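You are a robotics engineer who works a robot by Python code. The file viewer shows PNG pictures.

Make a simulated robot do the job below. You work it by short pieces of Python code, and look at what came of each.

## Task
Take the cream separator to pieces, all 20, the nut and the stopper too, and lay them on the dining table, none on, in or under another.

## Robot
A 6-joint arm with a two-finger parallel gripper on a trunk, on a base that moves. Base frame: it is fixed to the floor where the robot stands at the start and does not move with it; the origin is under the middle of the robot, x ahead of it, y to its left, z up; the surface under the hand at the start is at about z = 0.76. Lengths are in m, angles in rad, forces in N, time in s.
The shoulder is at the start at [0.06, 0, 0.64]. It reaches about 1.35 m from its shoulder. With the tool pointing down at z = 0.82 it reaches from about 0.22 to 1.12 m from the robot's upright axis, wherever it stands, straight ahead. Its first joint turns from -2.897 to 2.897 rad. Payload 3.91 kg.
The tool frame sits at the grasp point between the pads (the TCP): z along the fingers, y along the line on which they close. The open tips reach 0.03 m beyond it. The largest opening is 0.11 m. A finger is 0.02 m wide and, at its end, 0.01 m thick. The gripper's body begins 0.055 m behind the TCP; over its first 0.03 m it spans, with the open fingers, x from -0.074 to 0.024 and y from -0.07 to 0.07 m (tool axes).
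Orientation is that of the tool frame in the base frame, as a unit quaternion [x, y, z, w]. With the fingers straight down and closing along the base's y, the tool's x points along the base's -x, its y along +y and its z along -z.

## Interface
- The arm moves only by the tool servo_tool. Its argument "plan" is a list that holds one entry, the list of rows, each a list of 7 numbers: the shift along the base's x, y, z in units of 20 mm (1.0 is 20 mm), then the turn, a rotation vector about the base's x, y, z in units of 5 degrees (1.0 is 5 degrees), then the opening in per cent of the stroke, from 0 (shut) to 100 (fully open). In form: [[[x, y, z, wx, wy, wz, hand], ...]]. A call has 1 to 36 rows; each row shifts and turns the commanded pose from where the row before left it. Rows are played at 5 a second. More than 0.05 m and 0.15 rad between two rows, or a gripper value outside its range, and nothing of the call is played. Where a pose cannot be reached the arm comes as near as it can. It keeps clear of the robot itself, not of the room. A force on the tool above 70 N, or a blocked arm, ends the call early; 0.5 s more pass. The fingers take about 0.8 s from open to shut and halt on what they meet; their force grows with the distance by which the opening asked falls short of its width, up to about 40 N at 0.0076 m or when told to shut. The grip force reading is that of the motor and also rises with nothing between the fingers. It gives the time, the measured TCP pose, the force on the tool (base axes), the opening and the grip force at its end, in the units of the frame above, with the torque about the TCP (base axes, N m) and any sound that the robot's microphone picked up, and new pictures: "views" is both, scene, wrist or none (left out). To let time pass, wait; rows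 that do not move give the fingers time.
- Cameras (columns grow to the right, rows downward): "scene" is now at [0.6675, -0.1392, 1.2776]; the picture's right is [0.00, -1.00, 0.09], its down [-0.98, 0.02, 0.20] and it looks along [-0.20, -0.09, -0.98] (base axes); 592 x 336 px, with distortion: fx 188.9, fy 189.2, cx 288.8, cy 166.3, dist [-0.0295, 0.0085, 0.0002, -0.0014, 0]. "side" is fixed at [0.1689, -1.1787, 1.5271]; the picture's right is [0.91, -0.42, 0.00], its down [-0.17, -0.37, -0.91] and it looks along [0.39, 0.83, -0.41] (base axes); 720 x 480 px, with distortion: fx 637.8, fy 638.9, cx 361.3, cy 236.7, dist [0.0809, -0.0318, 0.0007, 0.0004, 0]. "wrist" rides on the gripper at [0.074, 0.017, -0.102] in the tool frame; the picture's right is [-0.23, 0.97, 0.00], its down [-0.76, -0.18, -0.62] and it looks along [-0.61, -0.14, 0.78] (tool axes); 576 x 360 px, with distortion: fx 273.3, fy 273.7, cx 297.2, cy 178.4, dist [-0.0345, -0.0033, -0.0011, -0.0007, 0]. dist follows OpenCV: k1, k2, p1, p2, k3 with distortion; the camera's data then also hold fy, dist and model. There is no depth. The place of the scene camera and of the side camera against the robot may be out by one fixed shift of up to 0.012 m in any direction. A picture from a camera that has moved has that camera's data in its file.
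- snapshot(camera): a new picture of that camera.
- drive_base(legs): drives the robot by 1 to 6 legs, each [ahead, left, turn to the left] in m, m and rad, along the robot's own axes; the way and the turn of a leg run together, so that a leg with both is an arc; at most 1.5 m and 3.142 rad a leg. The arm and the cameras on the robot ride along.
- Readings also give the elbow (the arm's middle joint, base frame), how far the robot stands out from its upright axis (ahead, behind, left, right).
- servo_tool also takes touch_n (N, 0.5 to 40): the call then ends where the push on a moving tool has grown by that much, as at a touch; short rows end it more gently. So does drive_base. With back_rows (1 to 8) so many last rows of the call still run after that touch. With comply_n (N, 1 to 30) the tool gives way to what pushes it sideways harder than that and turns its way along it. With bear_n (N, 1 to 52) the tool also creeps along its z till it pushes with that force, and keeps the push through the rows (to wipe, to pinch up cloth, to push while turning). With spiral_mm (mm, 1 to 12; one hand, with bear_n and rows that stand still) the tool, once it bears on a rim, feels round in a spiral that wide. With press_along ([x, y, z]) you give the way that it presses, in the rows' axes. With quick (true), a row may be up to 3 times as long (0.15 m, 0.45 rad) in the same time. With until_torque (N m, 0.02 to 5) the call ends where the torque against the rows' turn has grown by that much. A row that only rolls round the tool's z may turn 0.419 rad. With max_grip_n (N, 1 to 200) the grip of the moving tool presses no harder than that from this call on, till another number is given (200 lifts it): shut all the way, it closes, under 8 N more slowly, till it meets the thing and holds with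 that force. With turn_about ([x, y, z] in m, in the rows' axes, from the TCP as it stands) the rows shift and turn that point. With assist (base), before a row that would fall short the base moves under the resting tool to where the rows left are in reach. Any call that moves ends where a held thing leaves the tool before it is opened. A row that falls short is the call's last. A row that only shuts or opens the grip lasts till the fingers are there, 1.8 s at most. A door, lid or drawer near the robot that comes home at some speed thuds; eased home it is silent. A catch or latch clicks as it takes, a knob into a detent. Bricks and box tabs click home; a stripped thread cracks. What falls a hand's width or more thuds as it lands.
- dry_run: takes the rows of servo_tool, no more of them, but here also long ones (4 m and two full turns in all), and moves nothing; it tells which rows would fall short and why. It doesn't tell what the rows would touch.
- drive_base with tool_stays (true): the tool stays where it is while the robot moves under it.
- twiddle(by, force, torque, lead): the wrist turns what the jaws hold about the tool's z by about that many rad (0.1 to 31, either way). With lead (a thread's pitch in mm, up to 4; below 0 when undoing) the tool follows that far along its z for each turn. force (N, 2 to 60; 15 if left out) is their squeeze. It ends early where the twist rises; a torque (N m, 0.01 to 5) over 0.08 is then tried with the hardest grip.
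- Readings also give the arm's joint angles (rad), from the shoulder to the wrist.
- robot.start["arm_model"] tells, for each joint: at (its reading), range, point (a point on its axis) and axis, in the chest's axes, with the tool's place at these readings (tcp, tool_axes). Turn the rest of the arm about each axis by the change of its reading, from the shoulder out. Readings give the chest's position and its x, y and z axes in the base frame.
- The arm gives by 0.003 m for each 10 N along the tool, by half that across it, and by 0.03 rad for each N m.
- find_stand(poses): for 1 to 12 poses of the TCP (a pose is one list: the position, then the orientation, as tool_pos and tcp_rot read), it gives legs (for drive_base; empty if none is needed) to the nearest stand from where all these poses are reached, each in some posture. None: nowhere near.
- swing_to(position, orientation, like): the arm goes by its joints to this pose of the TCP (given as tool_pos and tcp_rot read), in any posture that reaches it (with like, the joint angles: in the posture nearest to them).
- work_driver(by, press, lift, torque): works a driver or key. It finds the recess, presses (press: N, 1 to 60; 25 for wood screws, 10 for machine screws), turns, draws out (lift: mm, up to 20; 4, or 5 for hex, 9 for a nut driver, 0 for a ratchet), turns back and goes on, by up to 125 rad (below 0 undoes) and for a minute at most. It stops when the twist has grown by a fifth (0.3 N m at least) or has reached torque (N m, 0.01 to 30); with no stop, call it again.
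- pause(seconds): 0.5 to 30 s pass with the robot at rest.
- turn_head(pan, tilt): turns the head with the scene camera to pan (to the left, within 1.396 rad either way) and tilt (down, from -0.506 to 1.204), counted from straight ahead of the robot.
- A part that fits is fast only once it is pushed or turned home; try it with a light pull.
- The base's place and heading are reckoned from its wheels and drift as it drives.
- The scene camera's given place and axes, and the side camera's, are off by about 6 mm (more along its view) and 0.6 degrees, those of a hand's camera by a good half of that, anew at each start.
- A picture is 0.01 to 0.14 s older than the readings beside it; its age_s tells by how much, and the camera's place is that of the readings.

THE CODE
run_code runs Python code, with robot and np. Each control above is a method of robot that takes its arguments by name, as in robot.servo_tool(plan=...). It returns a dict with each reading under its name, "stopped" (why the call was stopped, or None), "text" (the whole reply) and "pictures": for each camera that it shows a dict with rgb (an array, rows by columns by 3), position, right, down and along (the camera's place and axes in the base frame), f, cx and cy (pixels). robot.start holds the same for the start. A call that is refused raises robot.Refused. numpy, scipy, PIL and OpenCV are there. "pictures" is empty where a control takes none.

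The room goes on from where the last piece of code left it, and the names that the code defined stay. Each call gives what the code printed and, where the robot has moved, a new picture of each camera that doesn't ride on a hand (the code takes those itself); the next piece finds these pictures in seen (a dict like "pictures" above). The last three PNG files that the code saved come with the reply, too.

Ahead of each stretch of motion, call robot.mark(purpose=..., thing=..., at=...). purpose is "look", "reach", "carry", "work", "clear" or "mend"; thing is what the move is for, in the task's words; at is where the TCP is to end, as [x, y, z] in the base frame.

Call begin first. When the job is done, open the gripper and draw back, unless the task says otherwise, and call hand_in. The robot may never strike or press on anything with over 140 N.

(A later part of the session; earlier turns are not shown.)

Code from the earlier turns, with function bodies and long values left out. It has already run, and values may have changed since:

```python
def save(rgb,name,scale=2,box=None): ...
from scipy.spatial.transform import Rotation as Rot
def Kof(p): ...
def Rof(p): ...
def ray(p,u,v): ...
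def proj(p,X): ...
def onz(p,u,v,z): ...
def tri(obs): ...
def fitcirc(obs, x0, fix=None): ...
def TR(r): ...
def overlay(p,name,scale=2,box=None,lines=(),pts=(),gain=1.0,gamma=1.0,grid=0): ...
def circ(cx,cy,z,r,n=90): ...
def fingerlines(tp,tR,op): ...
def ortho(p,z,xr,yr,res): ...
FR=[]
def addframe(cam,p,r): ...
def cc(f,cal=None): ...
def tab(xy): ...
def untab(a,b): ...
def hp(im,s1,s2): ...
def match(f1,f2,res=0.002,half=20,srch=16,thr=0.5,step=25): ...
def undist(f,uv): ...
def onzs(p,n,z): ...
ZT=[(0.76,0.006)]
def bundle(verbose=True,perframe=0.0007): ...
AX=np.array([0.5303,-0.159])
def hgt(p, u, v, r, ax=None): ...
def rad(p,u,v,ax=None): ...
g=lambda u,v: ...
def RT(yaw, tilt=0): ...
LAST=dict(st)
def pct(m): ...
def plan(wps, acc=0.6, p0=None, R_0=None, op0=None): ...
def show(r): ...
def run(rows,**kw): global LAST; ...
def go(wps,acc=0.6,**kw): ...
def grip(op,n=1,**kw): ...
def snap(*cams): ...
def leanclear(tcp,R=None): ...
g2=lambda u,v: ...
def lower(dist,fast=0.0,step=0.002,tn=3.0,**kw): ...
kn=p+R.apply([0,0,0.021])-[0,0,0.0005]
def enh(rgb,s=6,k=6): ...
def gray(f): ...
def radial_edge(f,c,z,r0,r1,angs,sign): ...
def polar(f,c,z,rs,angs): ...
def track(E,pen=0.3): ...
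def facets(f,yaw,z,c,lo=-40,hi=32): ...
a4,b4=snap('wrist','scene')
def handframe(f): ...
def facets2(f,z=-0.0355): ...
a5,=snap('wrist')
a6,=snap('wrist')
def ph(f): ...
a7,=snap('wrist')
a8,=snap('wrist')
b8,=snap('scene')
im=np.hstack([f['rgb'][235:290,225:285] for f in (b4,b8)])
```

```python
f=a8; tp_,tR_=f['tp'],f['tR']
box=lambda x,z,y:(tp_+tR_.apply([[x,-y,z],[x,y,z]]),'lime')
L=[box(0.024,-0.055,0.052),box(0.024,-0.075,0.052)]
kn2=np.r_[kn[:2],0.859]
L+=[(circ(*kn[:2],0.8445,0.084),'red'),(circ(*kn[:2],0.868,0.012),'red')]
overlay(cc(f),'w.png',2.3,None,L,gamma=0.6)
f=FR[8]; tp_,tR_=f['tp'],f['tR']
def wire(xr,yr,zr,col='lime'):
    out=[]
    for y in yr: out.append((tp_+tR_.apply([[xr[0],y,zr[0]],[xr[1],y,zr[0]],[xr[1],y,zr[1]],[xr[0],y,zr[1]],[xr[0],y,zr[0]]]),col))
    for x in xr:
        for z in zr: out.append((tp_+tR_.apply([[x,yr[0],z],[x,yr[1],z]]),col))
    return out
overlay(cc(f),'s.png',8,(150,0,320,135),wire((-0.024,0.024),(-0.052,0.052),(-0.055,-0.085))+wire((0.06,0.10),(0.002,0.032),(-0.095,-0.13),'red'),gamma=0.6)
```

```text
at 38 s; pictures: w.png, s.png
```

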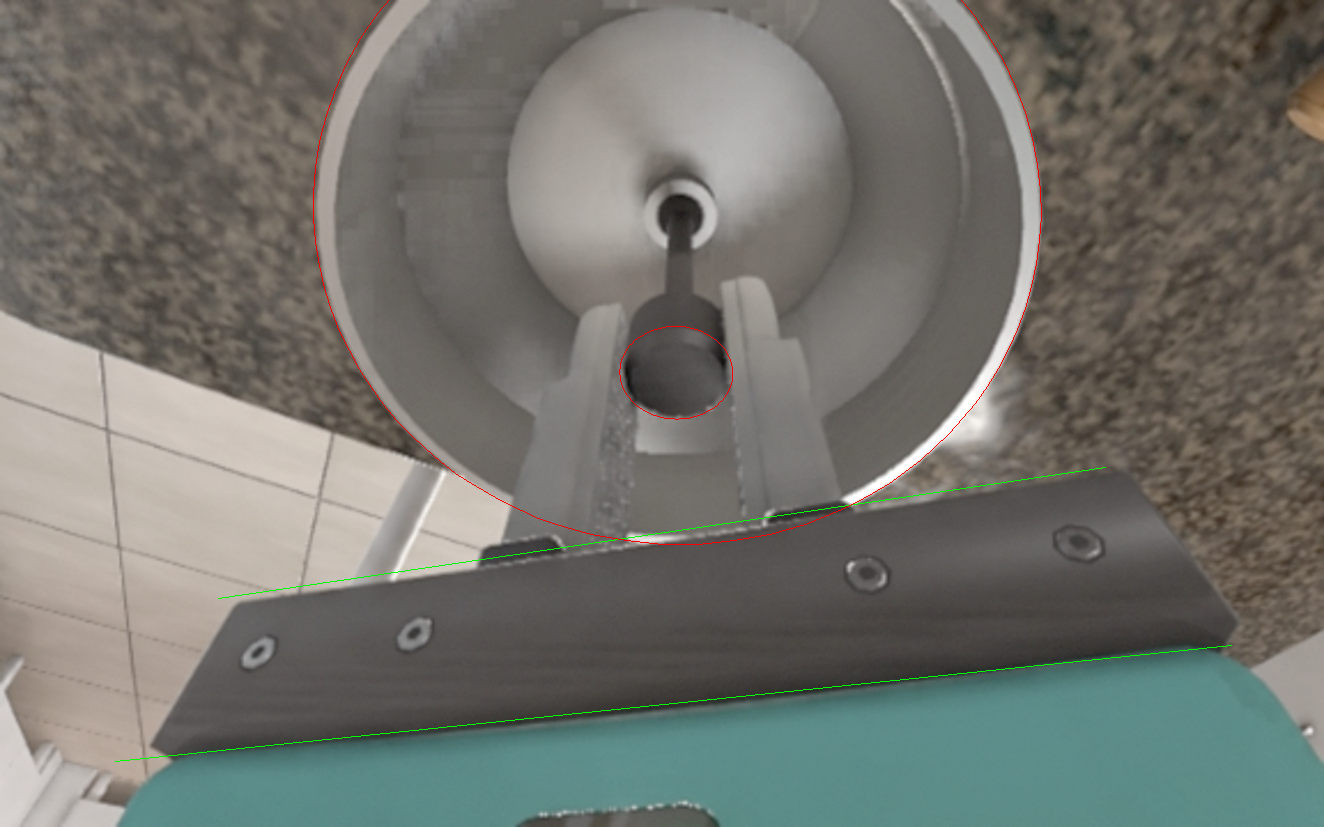

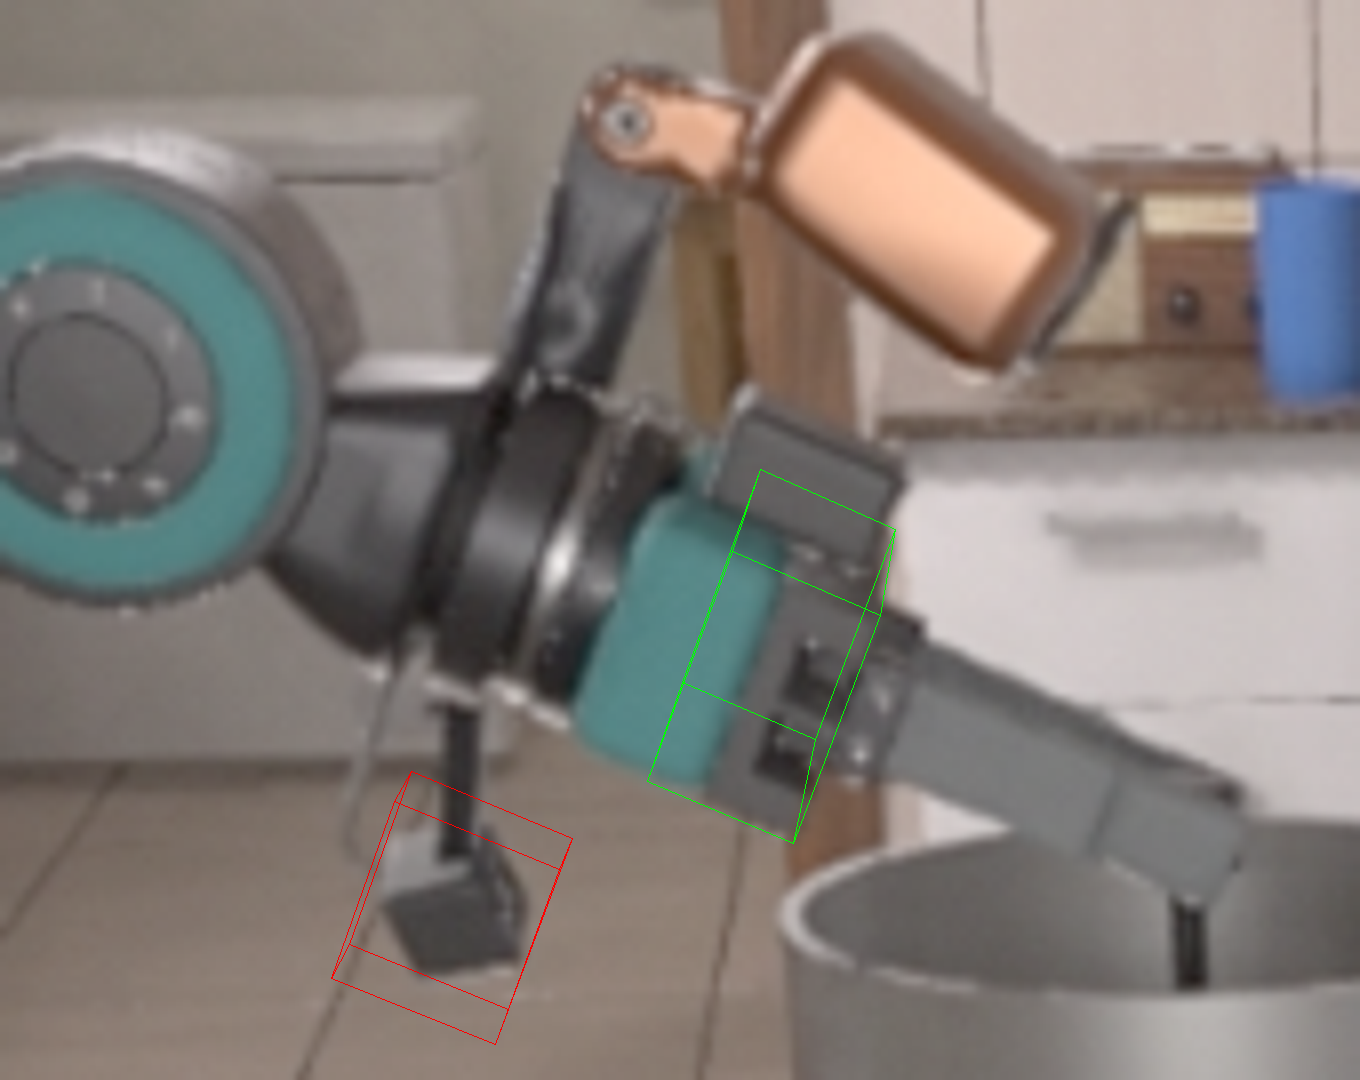

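```python
TKc=np.array([0.7711,0.0617]); RIM=0.8445
YB=-25; RB=RT(YB,73); hd=np.array([np.cos(np.radians(YB)),np.sin(np.radians(YB)),0])
EDGE=np.array([0.0235,0,-0.055])
edge=np.r_[TKc,RIM]-0.060*hd
pB=edge-RB.apply(EDGE); print(pB)
robot.mark(purpose='mend',thing='stopper',at=list(map(float,pB)))
rows=[[0,0,0.2,0,0,0,0.0],[0,0,0.15,0,0,0,42.0],[0,0,0,0,0,0,42.0]]
p,R=TR(LAST)
rows+=plan([dict(p=np.r_[TKc,0.880],R=RT(YB+15,6),op=42,v=0.24,b=0.06),dict(p=pB+[0,0,0.008],R=RB,op=42,v=0.22)],op0=42)
print(len(rows)); d=robot.dry_run(plan=[rows])['text']; print(d)
# check the rows on paper: height of the body's edge over the rim and the TCP's distance from the axis
pp,RR=p.copy()-[0,0,0.007],R
for q in rows:
    pp=pp+np.array(q[:3])*0.02; RR=Rot.from_rotvec(np.radians(np.array(q[3:6])*5))*RR
    e=[pp+RR.apply([0.024,y,-0.055]) for y in (-0.051,0.051)]; wr=pp+RR.apply([0,0,-0.205]); kk=RR.inv().apply(np.r_[TKc,0.859]-pp)
    print(np.round([e[0][2]-RIM,e[1][2]-RIM],3),np.round(wr,3),np.round(kk,4))
```

```text
[0.7706 0.0619 0.8509]
30
every row is in reach
[0.084 0.084] [0.771 0.063 1.079] [0.0005 0.0008 0.0147]
[0.087 0.087] [0.771 0.063 1.082] [0.0005 0.0008 0.0177]
[0.087 0.087] [0.771 0.063 1.082] [0.0005 0.0008 0.0177]
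[0.087 0.087] [0.771 0.063 1.082] [0.0005 0.0008 0.0178]
[0.088 0.087] [0.77  0.062 1.082] [0.0006 0.0008 0.0179]
[0.088 0.087] [0.769 0.061 1.082] [0.0008 0.0008 0.0181]
[0.089 0.087] [0.767 0.06  1.082] [0.0009 0.0008 0.0183]
[0.089 0.086] [0.766 0.059 1.082] [0.001  0.0007 0.0185]
[0.089 0.086] [0.764 0.059 1.083] [0.0011 0.0007 0.0187]
[0.089 0.086] [0.762 0.058 1.083] [0.0013 0.0007 0.019 ]
[0.089 0.086] [0.761 0.058 1.083] [0.0014 0.0006 0.0192]
[0.089 0.086] [0.759 0.058 1.083] [0.0015 0.0006 0.0194]
[0.089 0.086] [0.757 0.059 1.083] [0.0016 0.0005 0.0196]
[0.089 0.086] [0.756 0.059 1.083] [0.0017 0.0004 0.0198]
[0.089 0.086] [0.754 0.06  1.083] [0.0018 0.0004 0.02  ]
[0.089 0.086] [0.753 0.061 1.083] [0.0019 0.0003 0.0202]
[0.088 0.087] [0.752 0.062 1.084] [0.002  0.0002 0.0204]
[0.088 0.087] [0.751 0.064 1.084] [0.0021 0.0001 0.0206]
[0.087 0.086] [0.744 0.067 1.082] [0.0028 0.0001 0.0201]
[0.083 0.081] [0.728 0.072 1.078] [0.004  0.0003 0.0186]
[0.077 0.074] [0.705 0.08  1.069] [0.0055 0.0005 0.016 ]
[0.07  0.065] [0.682 0.088 1.056] [0.0064 0.0007 0.0131]
[0.062 0.056] [0.661 0.096 1.041] [0.0067 0.0007 0.0103]
[0.053 0.046] [0.641 0.104 1.022] [0.0064 0.0006 0.0077]
[0.044 0.037] [0.625 0.113 1.001] [0.0056 0.0005 0.0053]
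[0.034 0.028] [0.611 0.122 0.979] [0.0043 0.0003 0.0033]
[0.023 0.019] [0.601 0.131 0.955] [0.0026 0.0001 0.0018]
[0.015 0.012] [0.596 0.138 0.935] [ 0.0011 -0.      0.0009]
[0.009 0.009] [0.593 0.143 0.923] [ 0.0001 -0.      0.0006]
[0.008 0.008] [0.593 0.145 0.919] [-0.0003 -0.      0.0005]
at 38 s; pictures: scene, side
```

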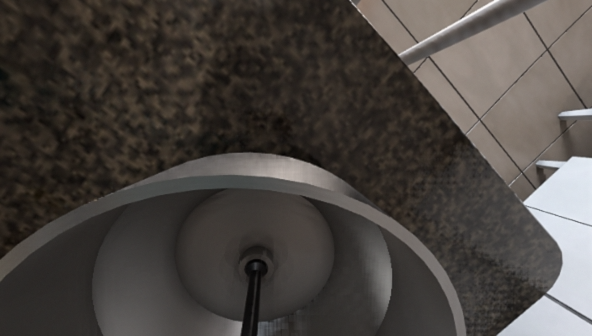

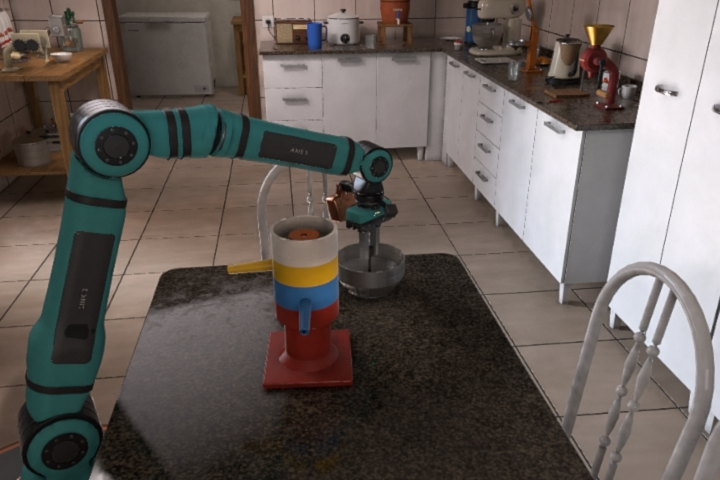

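```python
rows[0][2]=0.25; rows[1][2]=0.2
r=run(rows); print(r['joint angles'])
a,b,c=snap('wrist','scene','side')
L=[(circ(*TKc,RIM,0.084),'red'),(circ(*TKc,0.868,0.012),'red'),(circ(*TKc,0.850,0.012),'red')]
overlay(cc(a),'w.png',2,None,L,gamma=0.6)
overlay(cc(c),'s.png',6,(270,170,430,320),L,gamma=0.6)
p,R=TR(r); print('edge',p+R.apply(EDGE),edge)
```

```text
t=44.7 p [0.7698 0.0615 0.8589] yaw -24.6 z [ 0.867 -0.4   -0.296] F [0.4, -0.7, -0.4] T [0.04, 0.03, 0.03] op 0.0465 g 0.0 stop: None
   | joints allow a turn about the tool's z of: [0.698, -5.236]
[-0.264, 0.079, 0.0, 2.168, -1.93, 0.714, 2.267]
edge [0.7157 0.0863 0.8528] [0.7167 0.0871 0.8445]
at 45 s; pictures: scene, side, w.png, s.png
```

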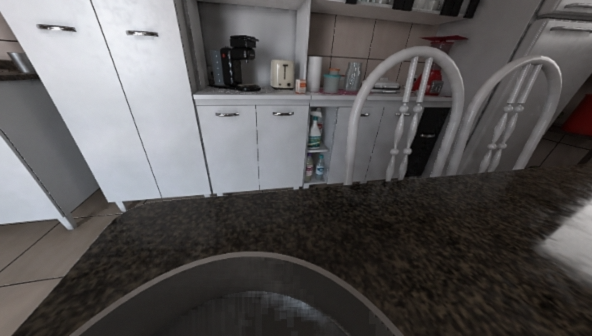

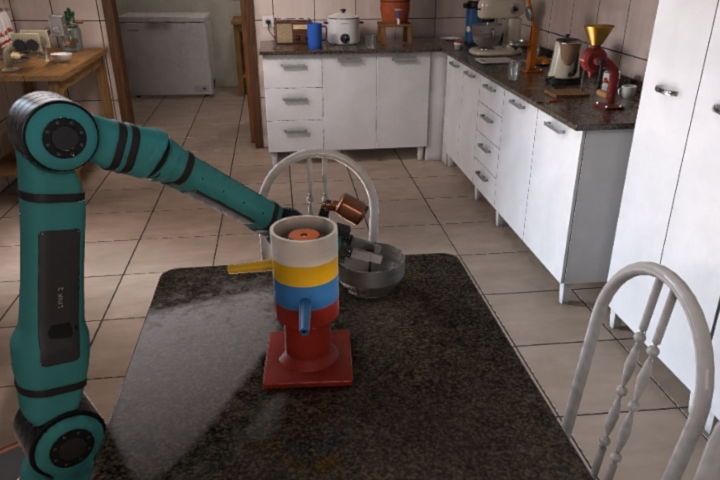

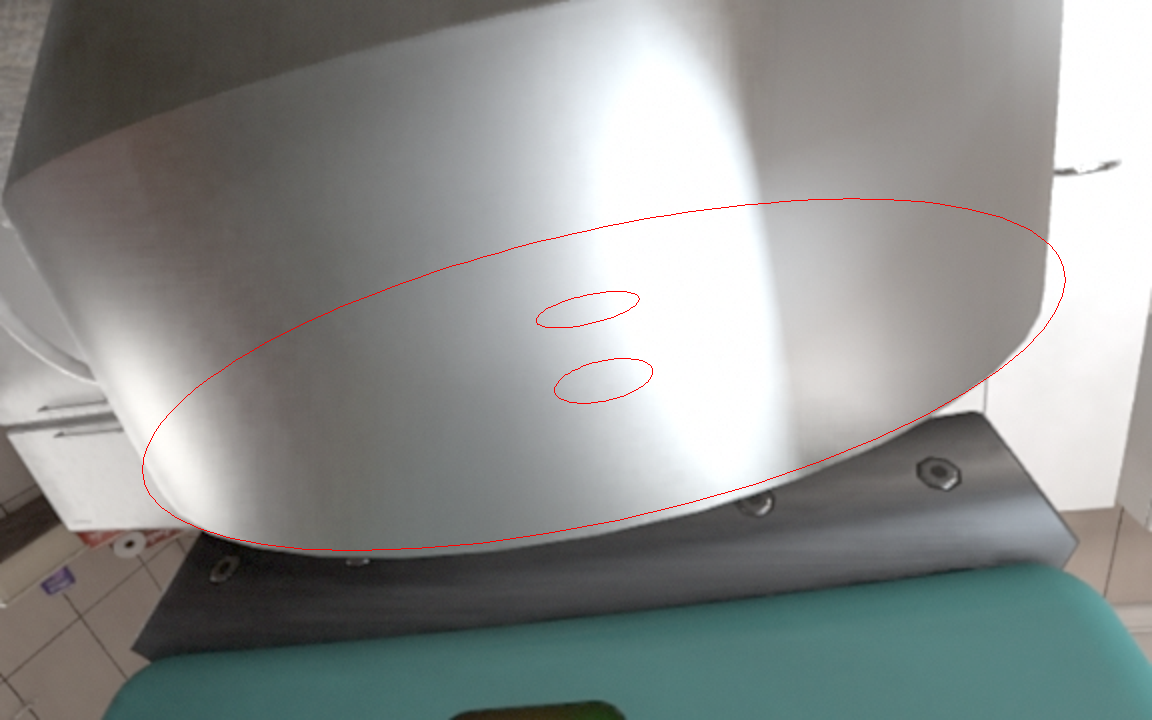

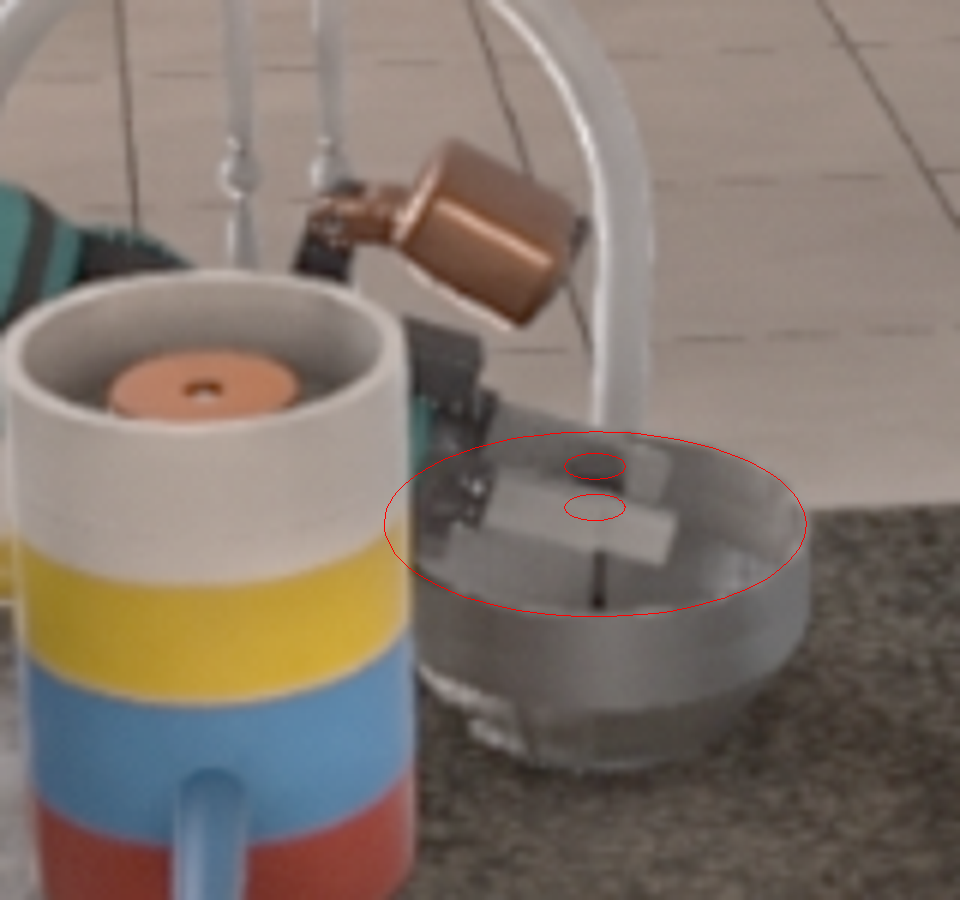

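```python
rows=[[0.02,-0.02,-0.1,0,0,0,36.0]]*2+[[0,0,-0.075,0,0,0,36.0]]*8
r=run(rows,touch_n=3)
p,R=TR(r); print('edge',p+R.apply(EDGE),edge, 'tool F',R.inv().apply(r['ft_force']),'tool T',R.inv().apply(r['ft_torque']))
```

```text
t=46.6 p [0.7717 0.0597 0.8513] yaw -24.9 z [ 0.864 -0.403 -0.301] F [1.9, -1.3, 2.1] T [0.11, 0.08, -0.03] op 0.0396 g 0.1 stop: stopped in row 7: the force on the tool changed by as much as was asked; the commanded pose now lies on the row's line, as far along as the tool got
   | joints allow a turn about the tool's z of: [0.698, -5.236]
   | stopped in row 7: the force on the tool changed by as much as was asked; the commanded pose now lies on the row's line, as far along as the tool got
edge [0.7177 0.0847 0.8454] [0.7167 0.0871 0.8445] tool F [-2.6831 -0.3928  1.5352] tool T [0.008  0.1191 0.0718]
at 47 s; pictures: scene, side
```

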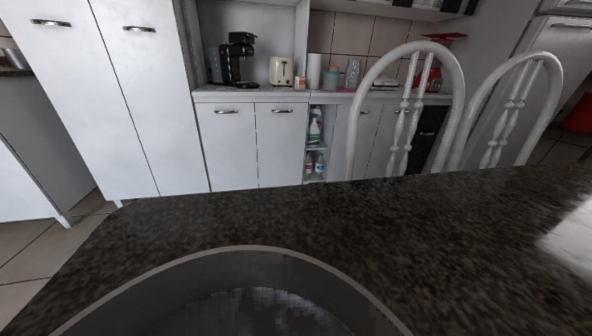

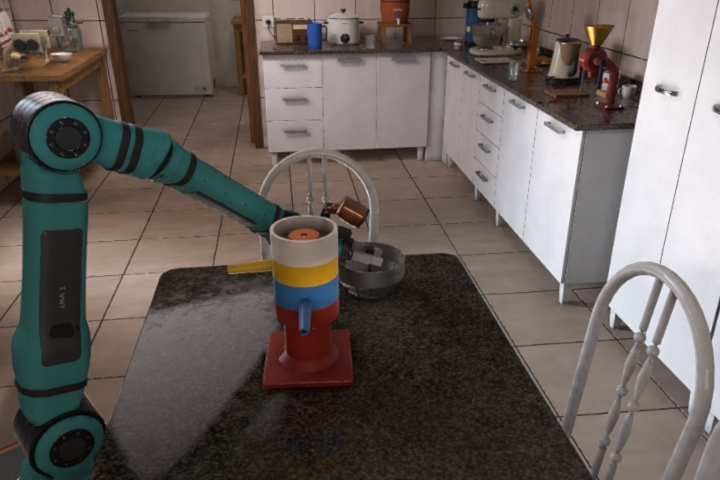

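```python
robot.mark(purpose='work',thing='stopper',at=[0.771,0.061,0.858])
r=grip(0,max_grip_n=200)
yv=np.array([-hd[1],hd[0],0])
def lever(deg,dz,n=5):
    p,R=TR(LAST)
    rows=[[0,0,dz/n/0.02,*(-yv*deg/5/n),0.0]]*n+[[0,0,0,0,0,0,0.0]]*3
    r=run([[float(x) for x in q] for q in rows],turn_about=[float(x) for x in R.apply(EDGE)])
    p,R=TR(r); print('tilt %.1f'%np.degrees(np.arccos(-R.apply([0,0,1])[2])),'edge',p+R.apply(EDGE),'Ty',np.array(r['ft_torque'])@yv,'Fh',np.array(r['ft_force'])@hd)
    return r
r=lever(4.5,-0.003)
```

```text
t=47.1 p [0.7712 0.0602 0.8527] yaw -24.8 z [ 0.866 -0.402 -0.296] F [-0.1, -1.7, 0.9] T [0.08, 0.13, 0.01] op 0.0227 g 40.0 stop: None
   | mean force: [0.8, -1.08, 1.51]
   | joints allow a turn about the tool's z of: [0.698, -5.236]
t=48.8 p [0.7709 0.0608 0.8541] yaw -25.0 z [ 0.881 -0.412 -0.233] F [0.2, -1.4, 6.6] T [0.33, 0.45, 0.04] op 0.0227 g 40.2 stop: None
   | mean force: [0.52, -1.21, 6.39]
   | joints allow a turn about the tool's z of: [0.524, -5.411]
   | heard: pop
tilt 76.5 edge [0.7174 0.0856 0.8441] Ty 0.5473025305409233 Fh 0.7729271238443092
at 49 s; pictures: scene, side
```

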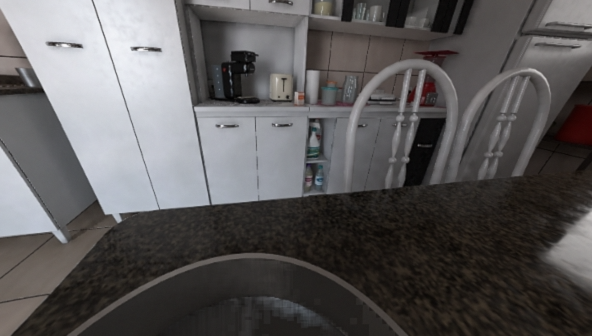

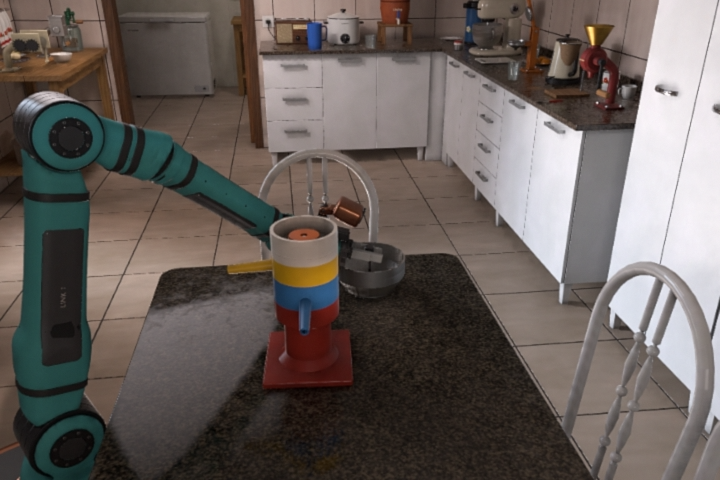

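```python
robot.mark(purpose='carry',thing='stopper',at=[0.771,0.061,0.97])
rows=[[0,0,0.15,*(yv*0.15),0.0],[0,0,0.15,*(yv*0.15),0.0],[0,0,0.2,0,0,0,0.0],[0,0,0.3,0,0,0,0.0],[0,0,0.3,0,0,0,0.0]]
r=run([[float(x) for x in q] for q in rows])
if r['ft_force'][2]>-2.5:
    p,R=TR(r)
    r=go([dict(p=p+[0,0,0.11],v=0.15)])
    a,b,c=snap('wrist','scene','side')
    overlay(cc(a),'w.png',2,None,gamma=0.6)
    overlay(cc(c),'s.png',6,(270,150,430,320),gamma=0.6,grid=10)
```

```text
t=50.3 p [0.7697 0.0598 0.8748] yaw -25.0 z [ 0.879 -0.411 -0.243] F [-0.2, -0.5, -0.4] T [-0.03, 0.02, -0.03] op 0.0227 g 40.5 stop: None
   | joints allow a turn about the tool's z of: [0.698, -5.236]
t=51.8 p [0.77   0.0619 0.985 ] yaw -24.8 z [ 0.88  -0.408 -0.244] F [-0.3, 0.0, -1.3] T [-0.03, 0.0, 0.0] op 0.0227 g 40.1 stop: None
   | joints allow a turn about the tool's z of: [1.047, -4.887]
at 52 s; pictures: scene, side, w.png, s.png
```

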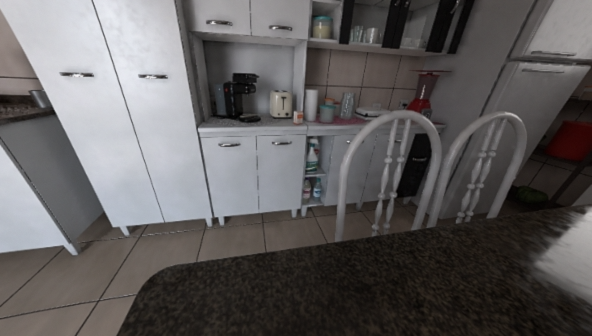

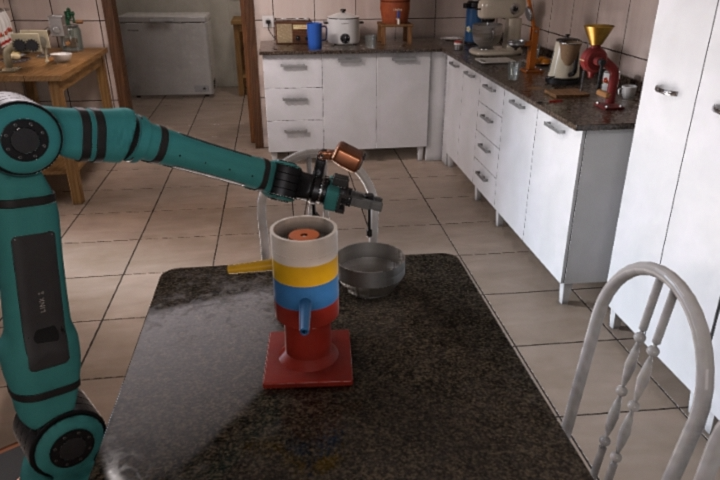

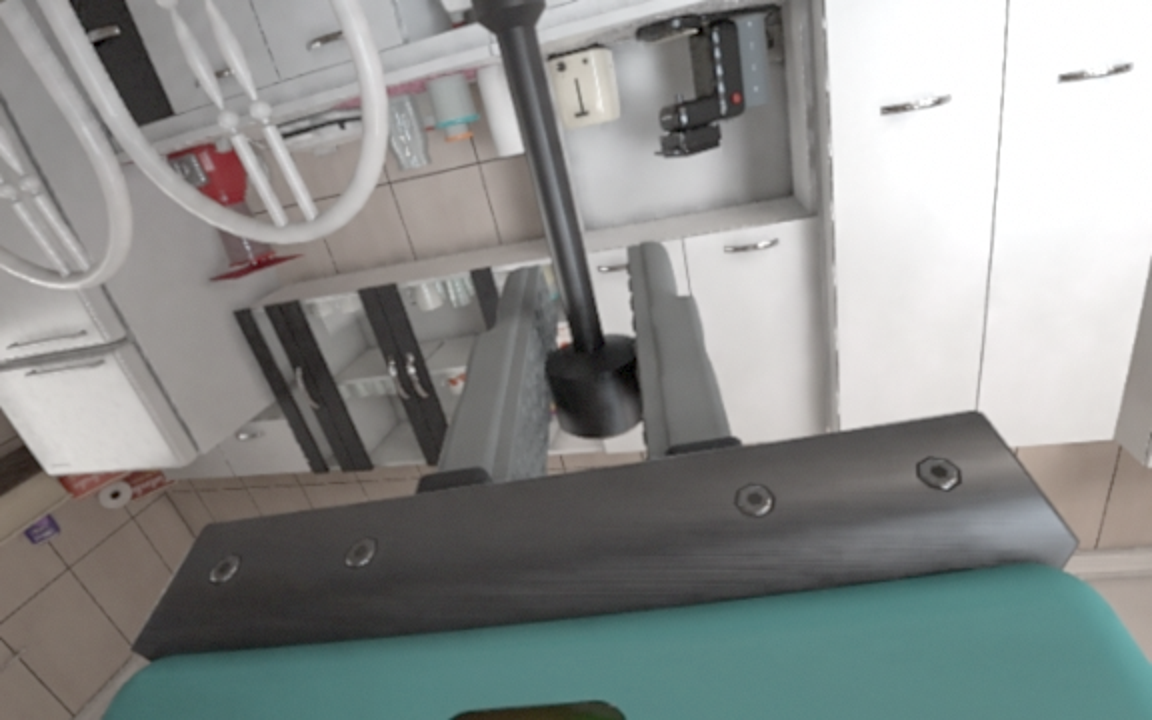

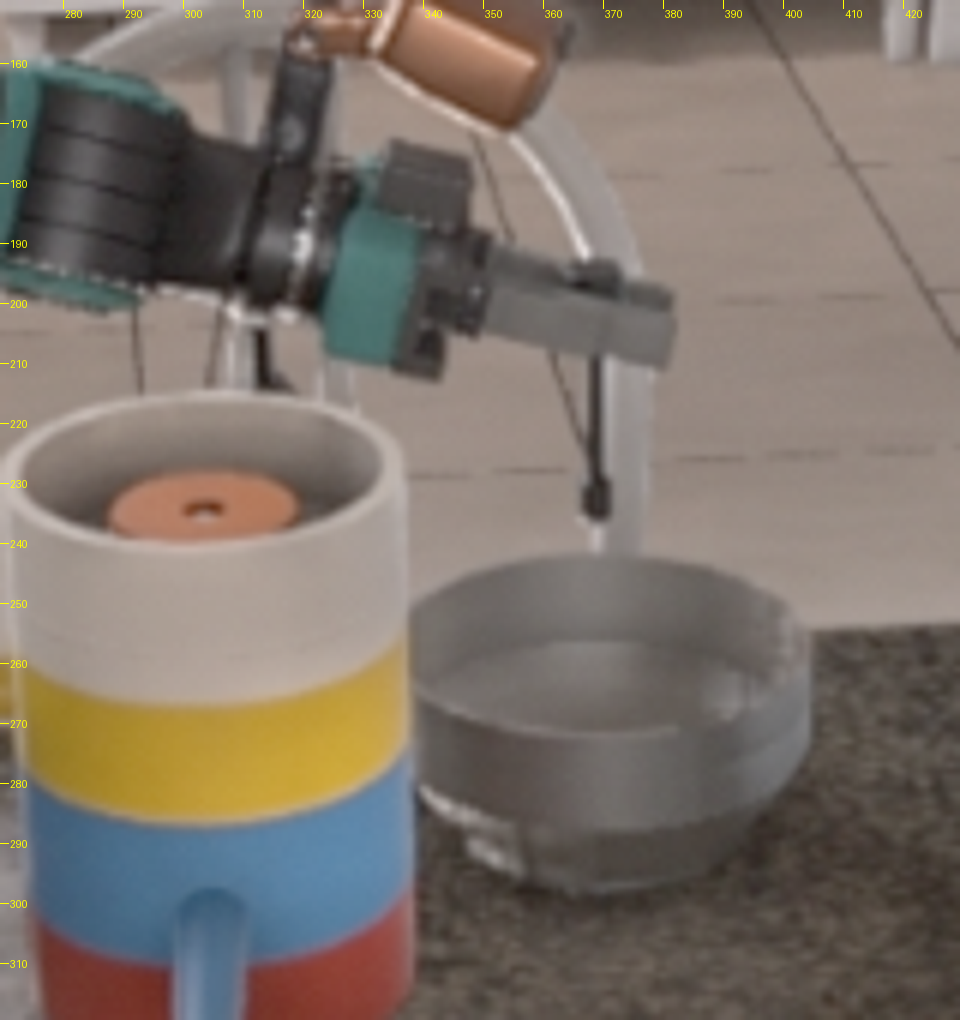

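```python
def boxpts(xr,yr,zr,h=0.012):
    g=[np.linspace(a,b,max(2,int(abs(b-a)/h)+1)) for a,b in (xr,yr,zr)]
    return np.stack(np.meshgrid(*g),-1).reshape(-1,3)
HAND={'body':boxpts((-0.026,0.026),(-0.055,0.055),(-0.055,-0.12)),'scam':boxpts((-0.122,-0.048),(-0.04,0.035),(-0.052,-0.14)),'wcam':boxpts((0.06,0.098),(0,0.034),(-0.096,-0.13))}
OBS={'tank':(*TKc,0.085,0.8445),'sep':(*AX,0.062,1.052),'crank':(0.595,-0.04,0.035,0.88),'yspout':(0.425,-0.09,0.04,0.99),'bspout':(0.488,-0.262,0.04,0.94)}
def clear(rows,held=None,skip=(),p0=None,R_0=None):
    pp,RR=TR(LAST) if p0 is None else (np.array(p0),R_0); best={}
    for i,q in enumerate(rows):
        for h in (0,1):
            pp=pp+np.array(q[:3])*0.01; RR=Rot.from_rotvec(np.radians(np.array(q[3:6])*2.5))*RR
            o=q[6]/100*0.055
            parts=dict(HAND); parts['fing']=np.vstack([boxpts((-0.01,0.01),(s*o,s*(o+0.012)),(0.03,-0.055)) for s in (1,-1)])
            if held is not None: parts['held']=held
            for n,Pt in parts.items():
                X=pp+RR.apply(Pt)
                for m,(cx,cy,r_,z) in OBS.items():
                    if m in skip: continue
                    dr=np.hypot(X[:,0]-cx,X[:,1]-cy)-r_; dz=X[:,2]-z
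                    d=np.where((dr<0)&(dz<0),np.maximum(dr,dz),np.hypot(np.maximum(dr,0),np.maximum(dz,0))).min()
                    if d<best.get((n,m),(9,))[0]: best[(n,m)]=(d,i)
    return [(k,round(float(v[0]),3),v[1]) for k,v in sorted(best.items(),key=lambda kv:kv[1][0])[:4]]
stp=np.array([-0.006,0,-0.002])+np.outer(np.linspace(0,0.1,11),[0.97,0,0.24])
PS=untab(0.29,0.21); RS=RT(-20,0)
rows=plan([dict(p=[0.66,0.09,0.965],R=RT(-23,42),b=0.07),dict(p=[*PS,0.87],R=RT(-20,3),b=0.04),dict(p=[*PS,0.803],R=RS,v=0.12)])
print(len(rows),clear(rows,stp)); d=robot.dry_run(plan=[rows])['text']; print(d)
if d.startswith('every') and clear(rows,stp)[0][1]>0.012:
    robot.mark(purpose='carry',thing='stopper',at=[*map(float,PS),0.791])
    r=run(rows); r=lower(0.018,fast=0.005,tn=2.0)
    a,b=snap('wrist','scene')
    overlay(cc(a),'w.png',2,None,gamma=0.6)
```

```text
16 [(('scam', 'tank'), 0.038, 15), (('held', 'tank'), 0.041, 3), (('scam', 'crank'), 0.051, 15), (('body', 'crank'), 0.077, 15)]
every row is in reach
t=55.6 p [0.5334 0.1143 0.8035] yaw -20.0 z [-0.001 -0.004 -1.   ] F [-0.9, -0.4, -0.1] T [0.01, 0.0, -0.03] op 0.0227 g 40.5 stop: None
   | joints allow a turn about the tool's z of: [2.269, -3.491]
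t=57.6 p [0.5324 0.1151 0.789 ] yaw -20.0 z [ 0.002 -0.002 -1.   ] F [0.6, -0.3, 1.4] T [0.0, 0.0, -0.04] op 0.0227 g 40.1 stop: stopped in row 8: the force on the tool changed by as much as was asked; the commanded pose now lies on the row's line, as far along as the tool got
   | joints allow a turn about the tool's z of: [2.269, -3.491]
   | stopped in row 8: the force on the tool changed by as much as was asked; the commanded pose now lies on the row's line, as far along as the tool got
at 58 s; pictures: scene, side, w.png
```

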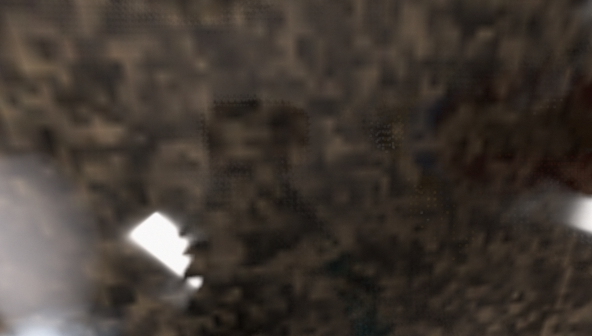

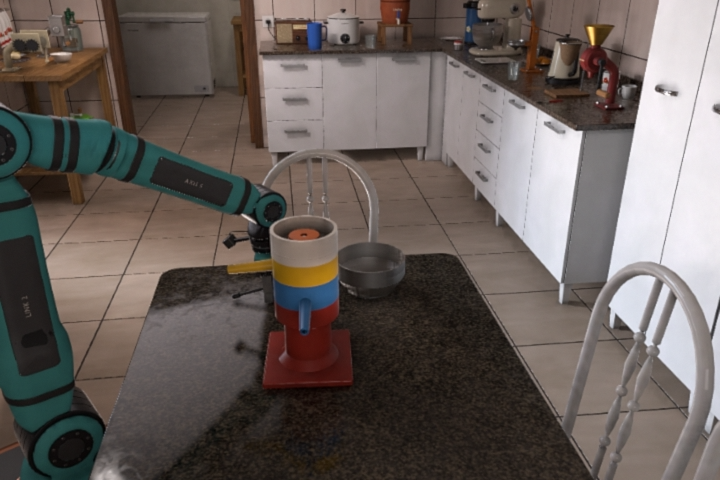

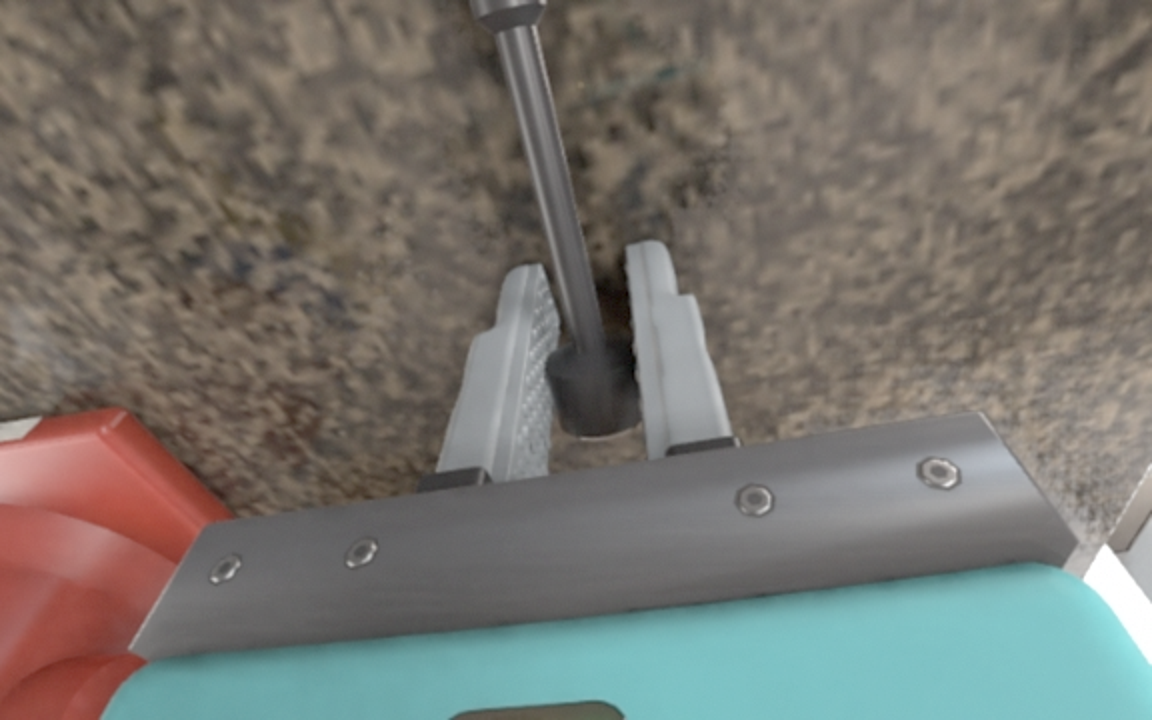

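```python
ZT[:]=[(0.7595,0.001)]
robot.mark(purpose='clear',thing='stopper',at=[*map(float,PS),0.84])
r=run([[0,0,0.03,0,0,0,24.5]]+[[0,0,0,0,0,0,24.5]]*3+[[0,0,0,0,0,0,34.0]]*2)
a,=snap('wrist')
r=run([[0,0,0,0,0,0,34.0]])
a2,=snap('wrist')
save(np.hstack([a['rgb'][0:240,200:400],a2['rgb'][0:240,200:400]]),'w.png',3)
```

```text
t=59.4 p [0.5325 0.1153 0.789 ] yaw -20.0 z [-0.001 -0.004 -1.   ] F [0.1, 0.5, 0.5] T [0.02, -0.03, 0.01] op 0.0373 g 0.1 stop: None
   | mean force: [-0.2, -0.27, 0.27]
   | joints allow a turn about the tool's z of: [2.269, -3.491]
t=59.7 p [0.5325 0.1153 0.789 ] yaw -20.0 z [-0.001 -0.004 -1.   ] F [0.2, -1.1, 0.8] T [0.01, -0.04, -0.03] op 0.0373 g 0.1 stop: None
   | mean force: [-0.55, -0.42, 0.22]
   | joints allow a turn about the tool's z of: [2.269, -3.491]
at 60 s; pictures: scene, side, w.png
```

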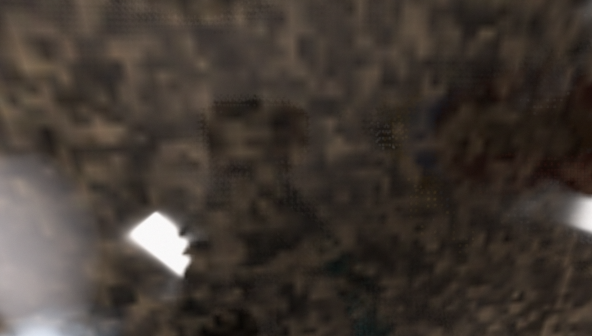

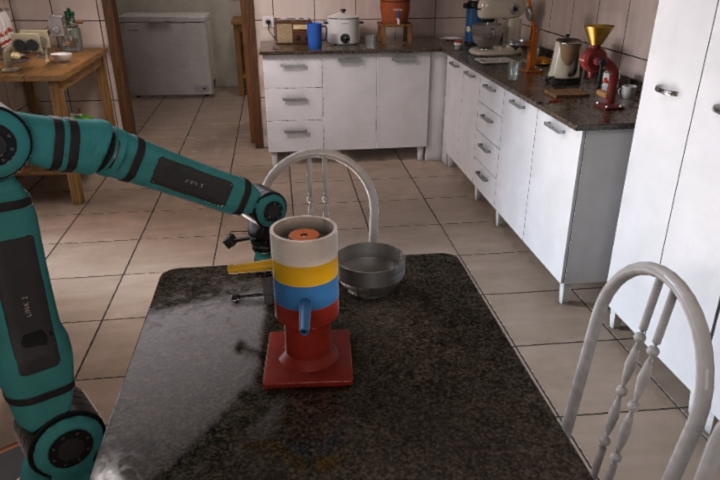

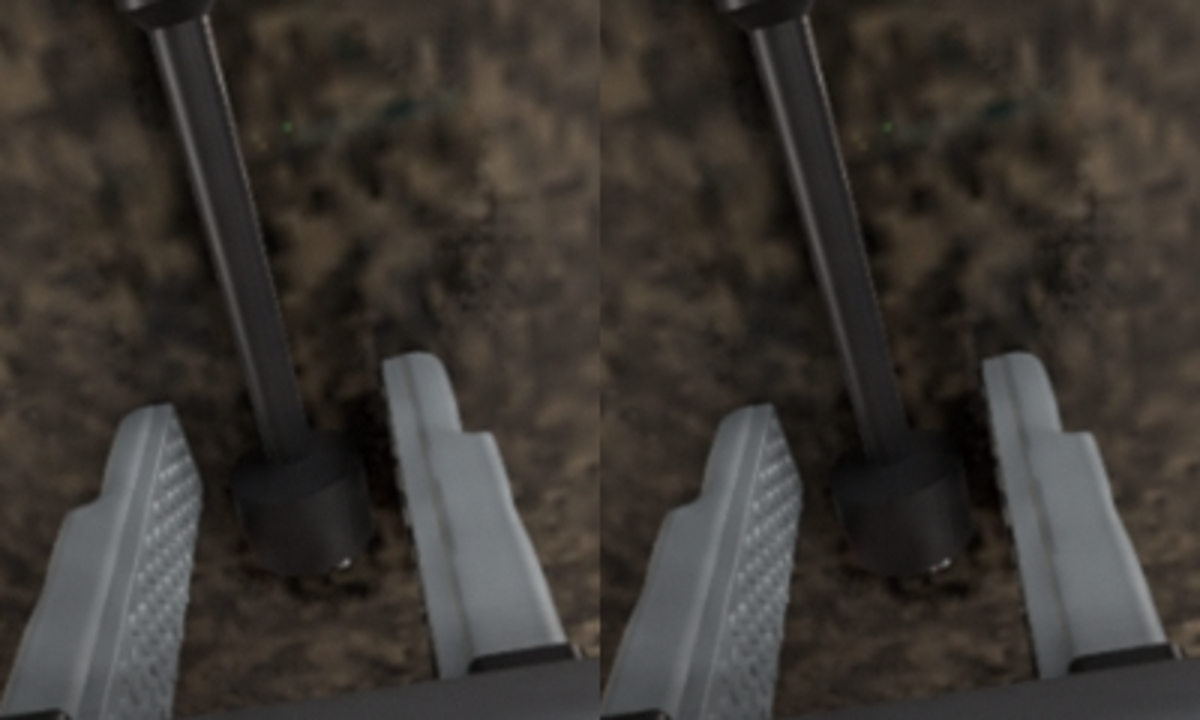

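```python
OBS['stopper']=(*untab(0.25,0.21),0.06,0.785)
YW=-18.7; RV=RT(YW,0)
robot.mark(purpose='reach',thing='float',at=[*map(float,AX),1.045])
p,R=TR(LAST)
rows=plan([dict(p=p+[0,0,0.06],op=36,v=0.15,b=0.03),dict(p=[p[0],p[1]-0.06,1.13],R=RV,op=68,v=0.22,b=0.09),dict(p=[*AX,1.12],op=68)])
print(len(rows),clear(rows,skip=('stopper',)))
r=run(rows)
a,b,c=snap('wrist','scene','side')
L=[(circ(*AX,1.0507,0.0603),'lime'),(circ(*AX,1.036,0.029),'lime')]
overlay(cc(a),'w.png',3,(100,0,500,260),L,gamma=0.8)
overlay(cc(b),'c.png',3,(100,100,450,336),L,gamma=0.8)
```

```text
16 [(('scam', 'tank'), 0.036, 0), (('fing', 'sep'), 0.038, 15), (('scam', 'crank'), 0.05, 1), (('body', 'crank'), 0.076, 1)]
t=64.2 p [ 0.5318 -0.1595  1.1217] yaw -18.8 z [ 0.     0.002 -1.   ] F [-0.4, 0.2, -0.6] T [0.0, -0.03, 0.04] op 0.0742 g 0.0 stop: None
   | joints allow a turn about the tool's z of: [2.967, -2.967]
at 64 s; pictures: scene, side, w.png, c.png
```

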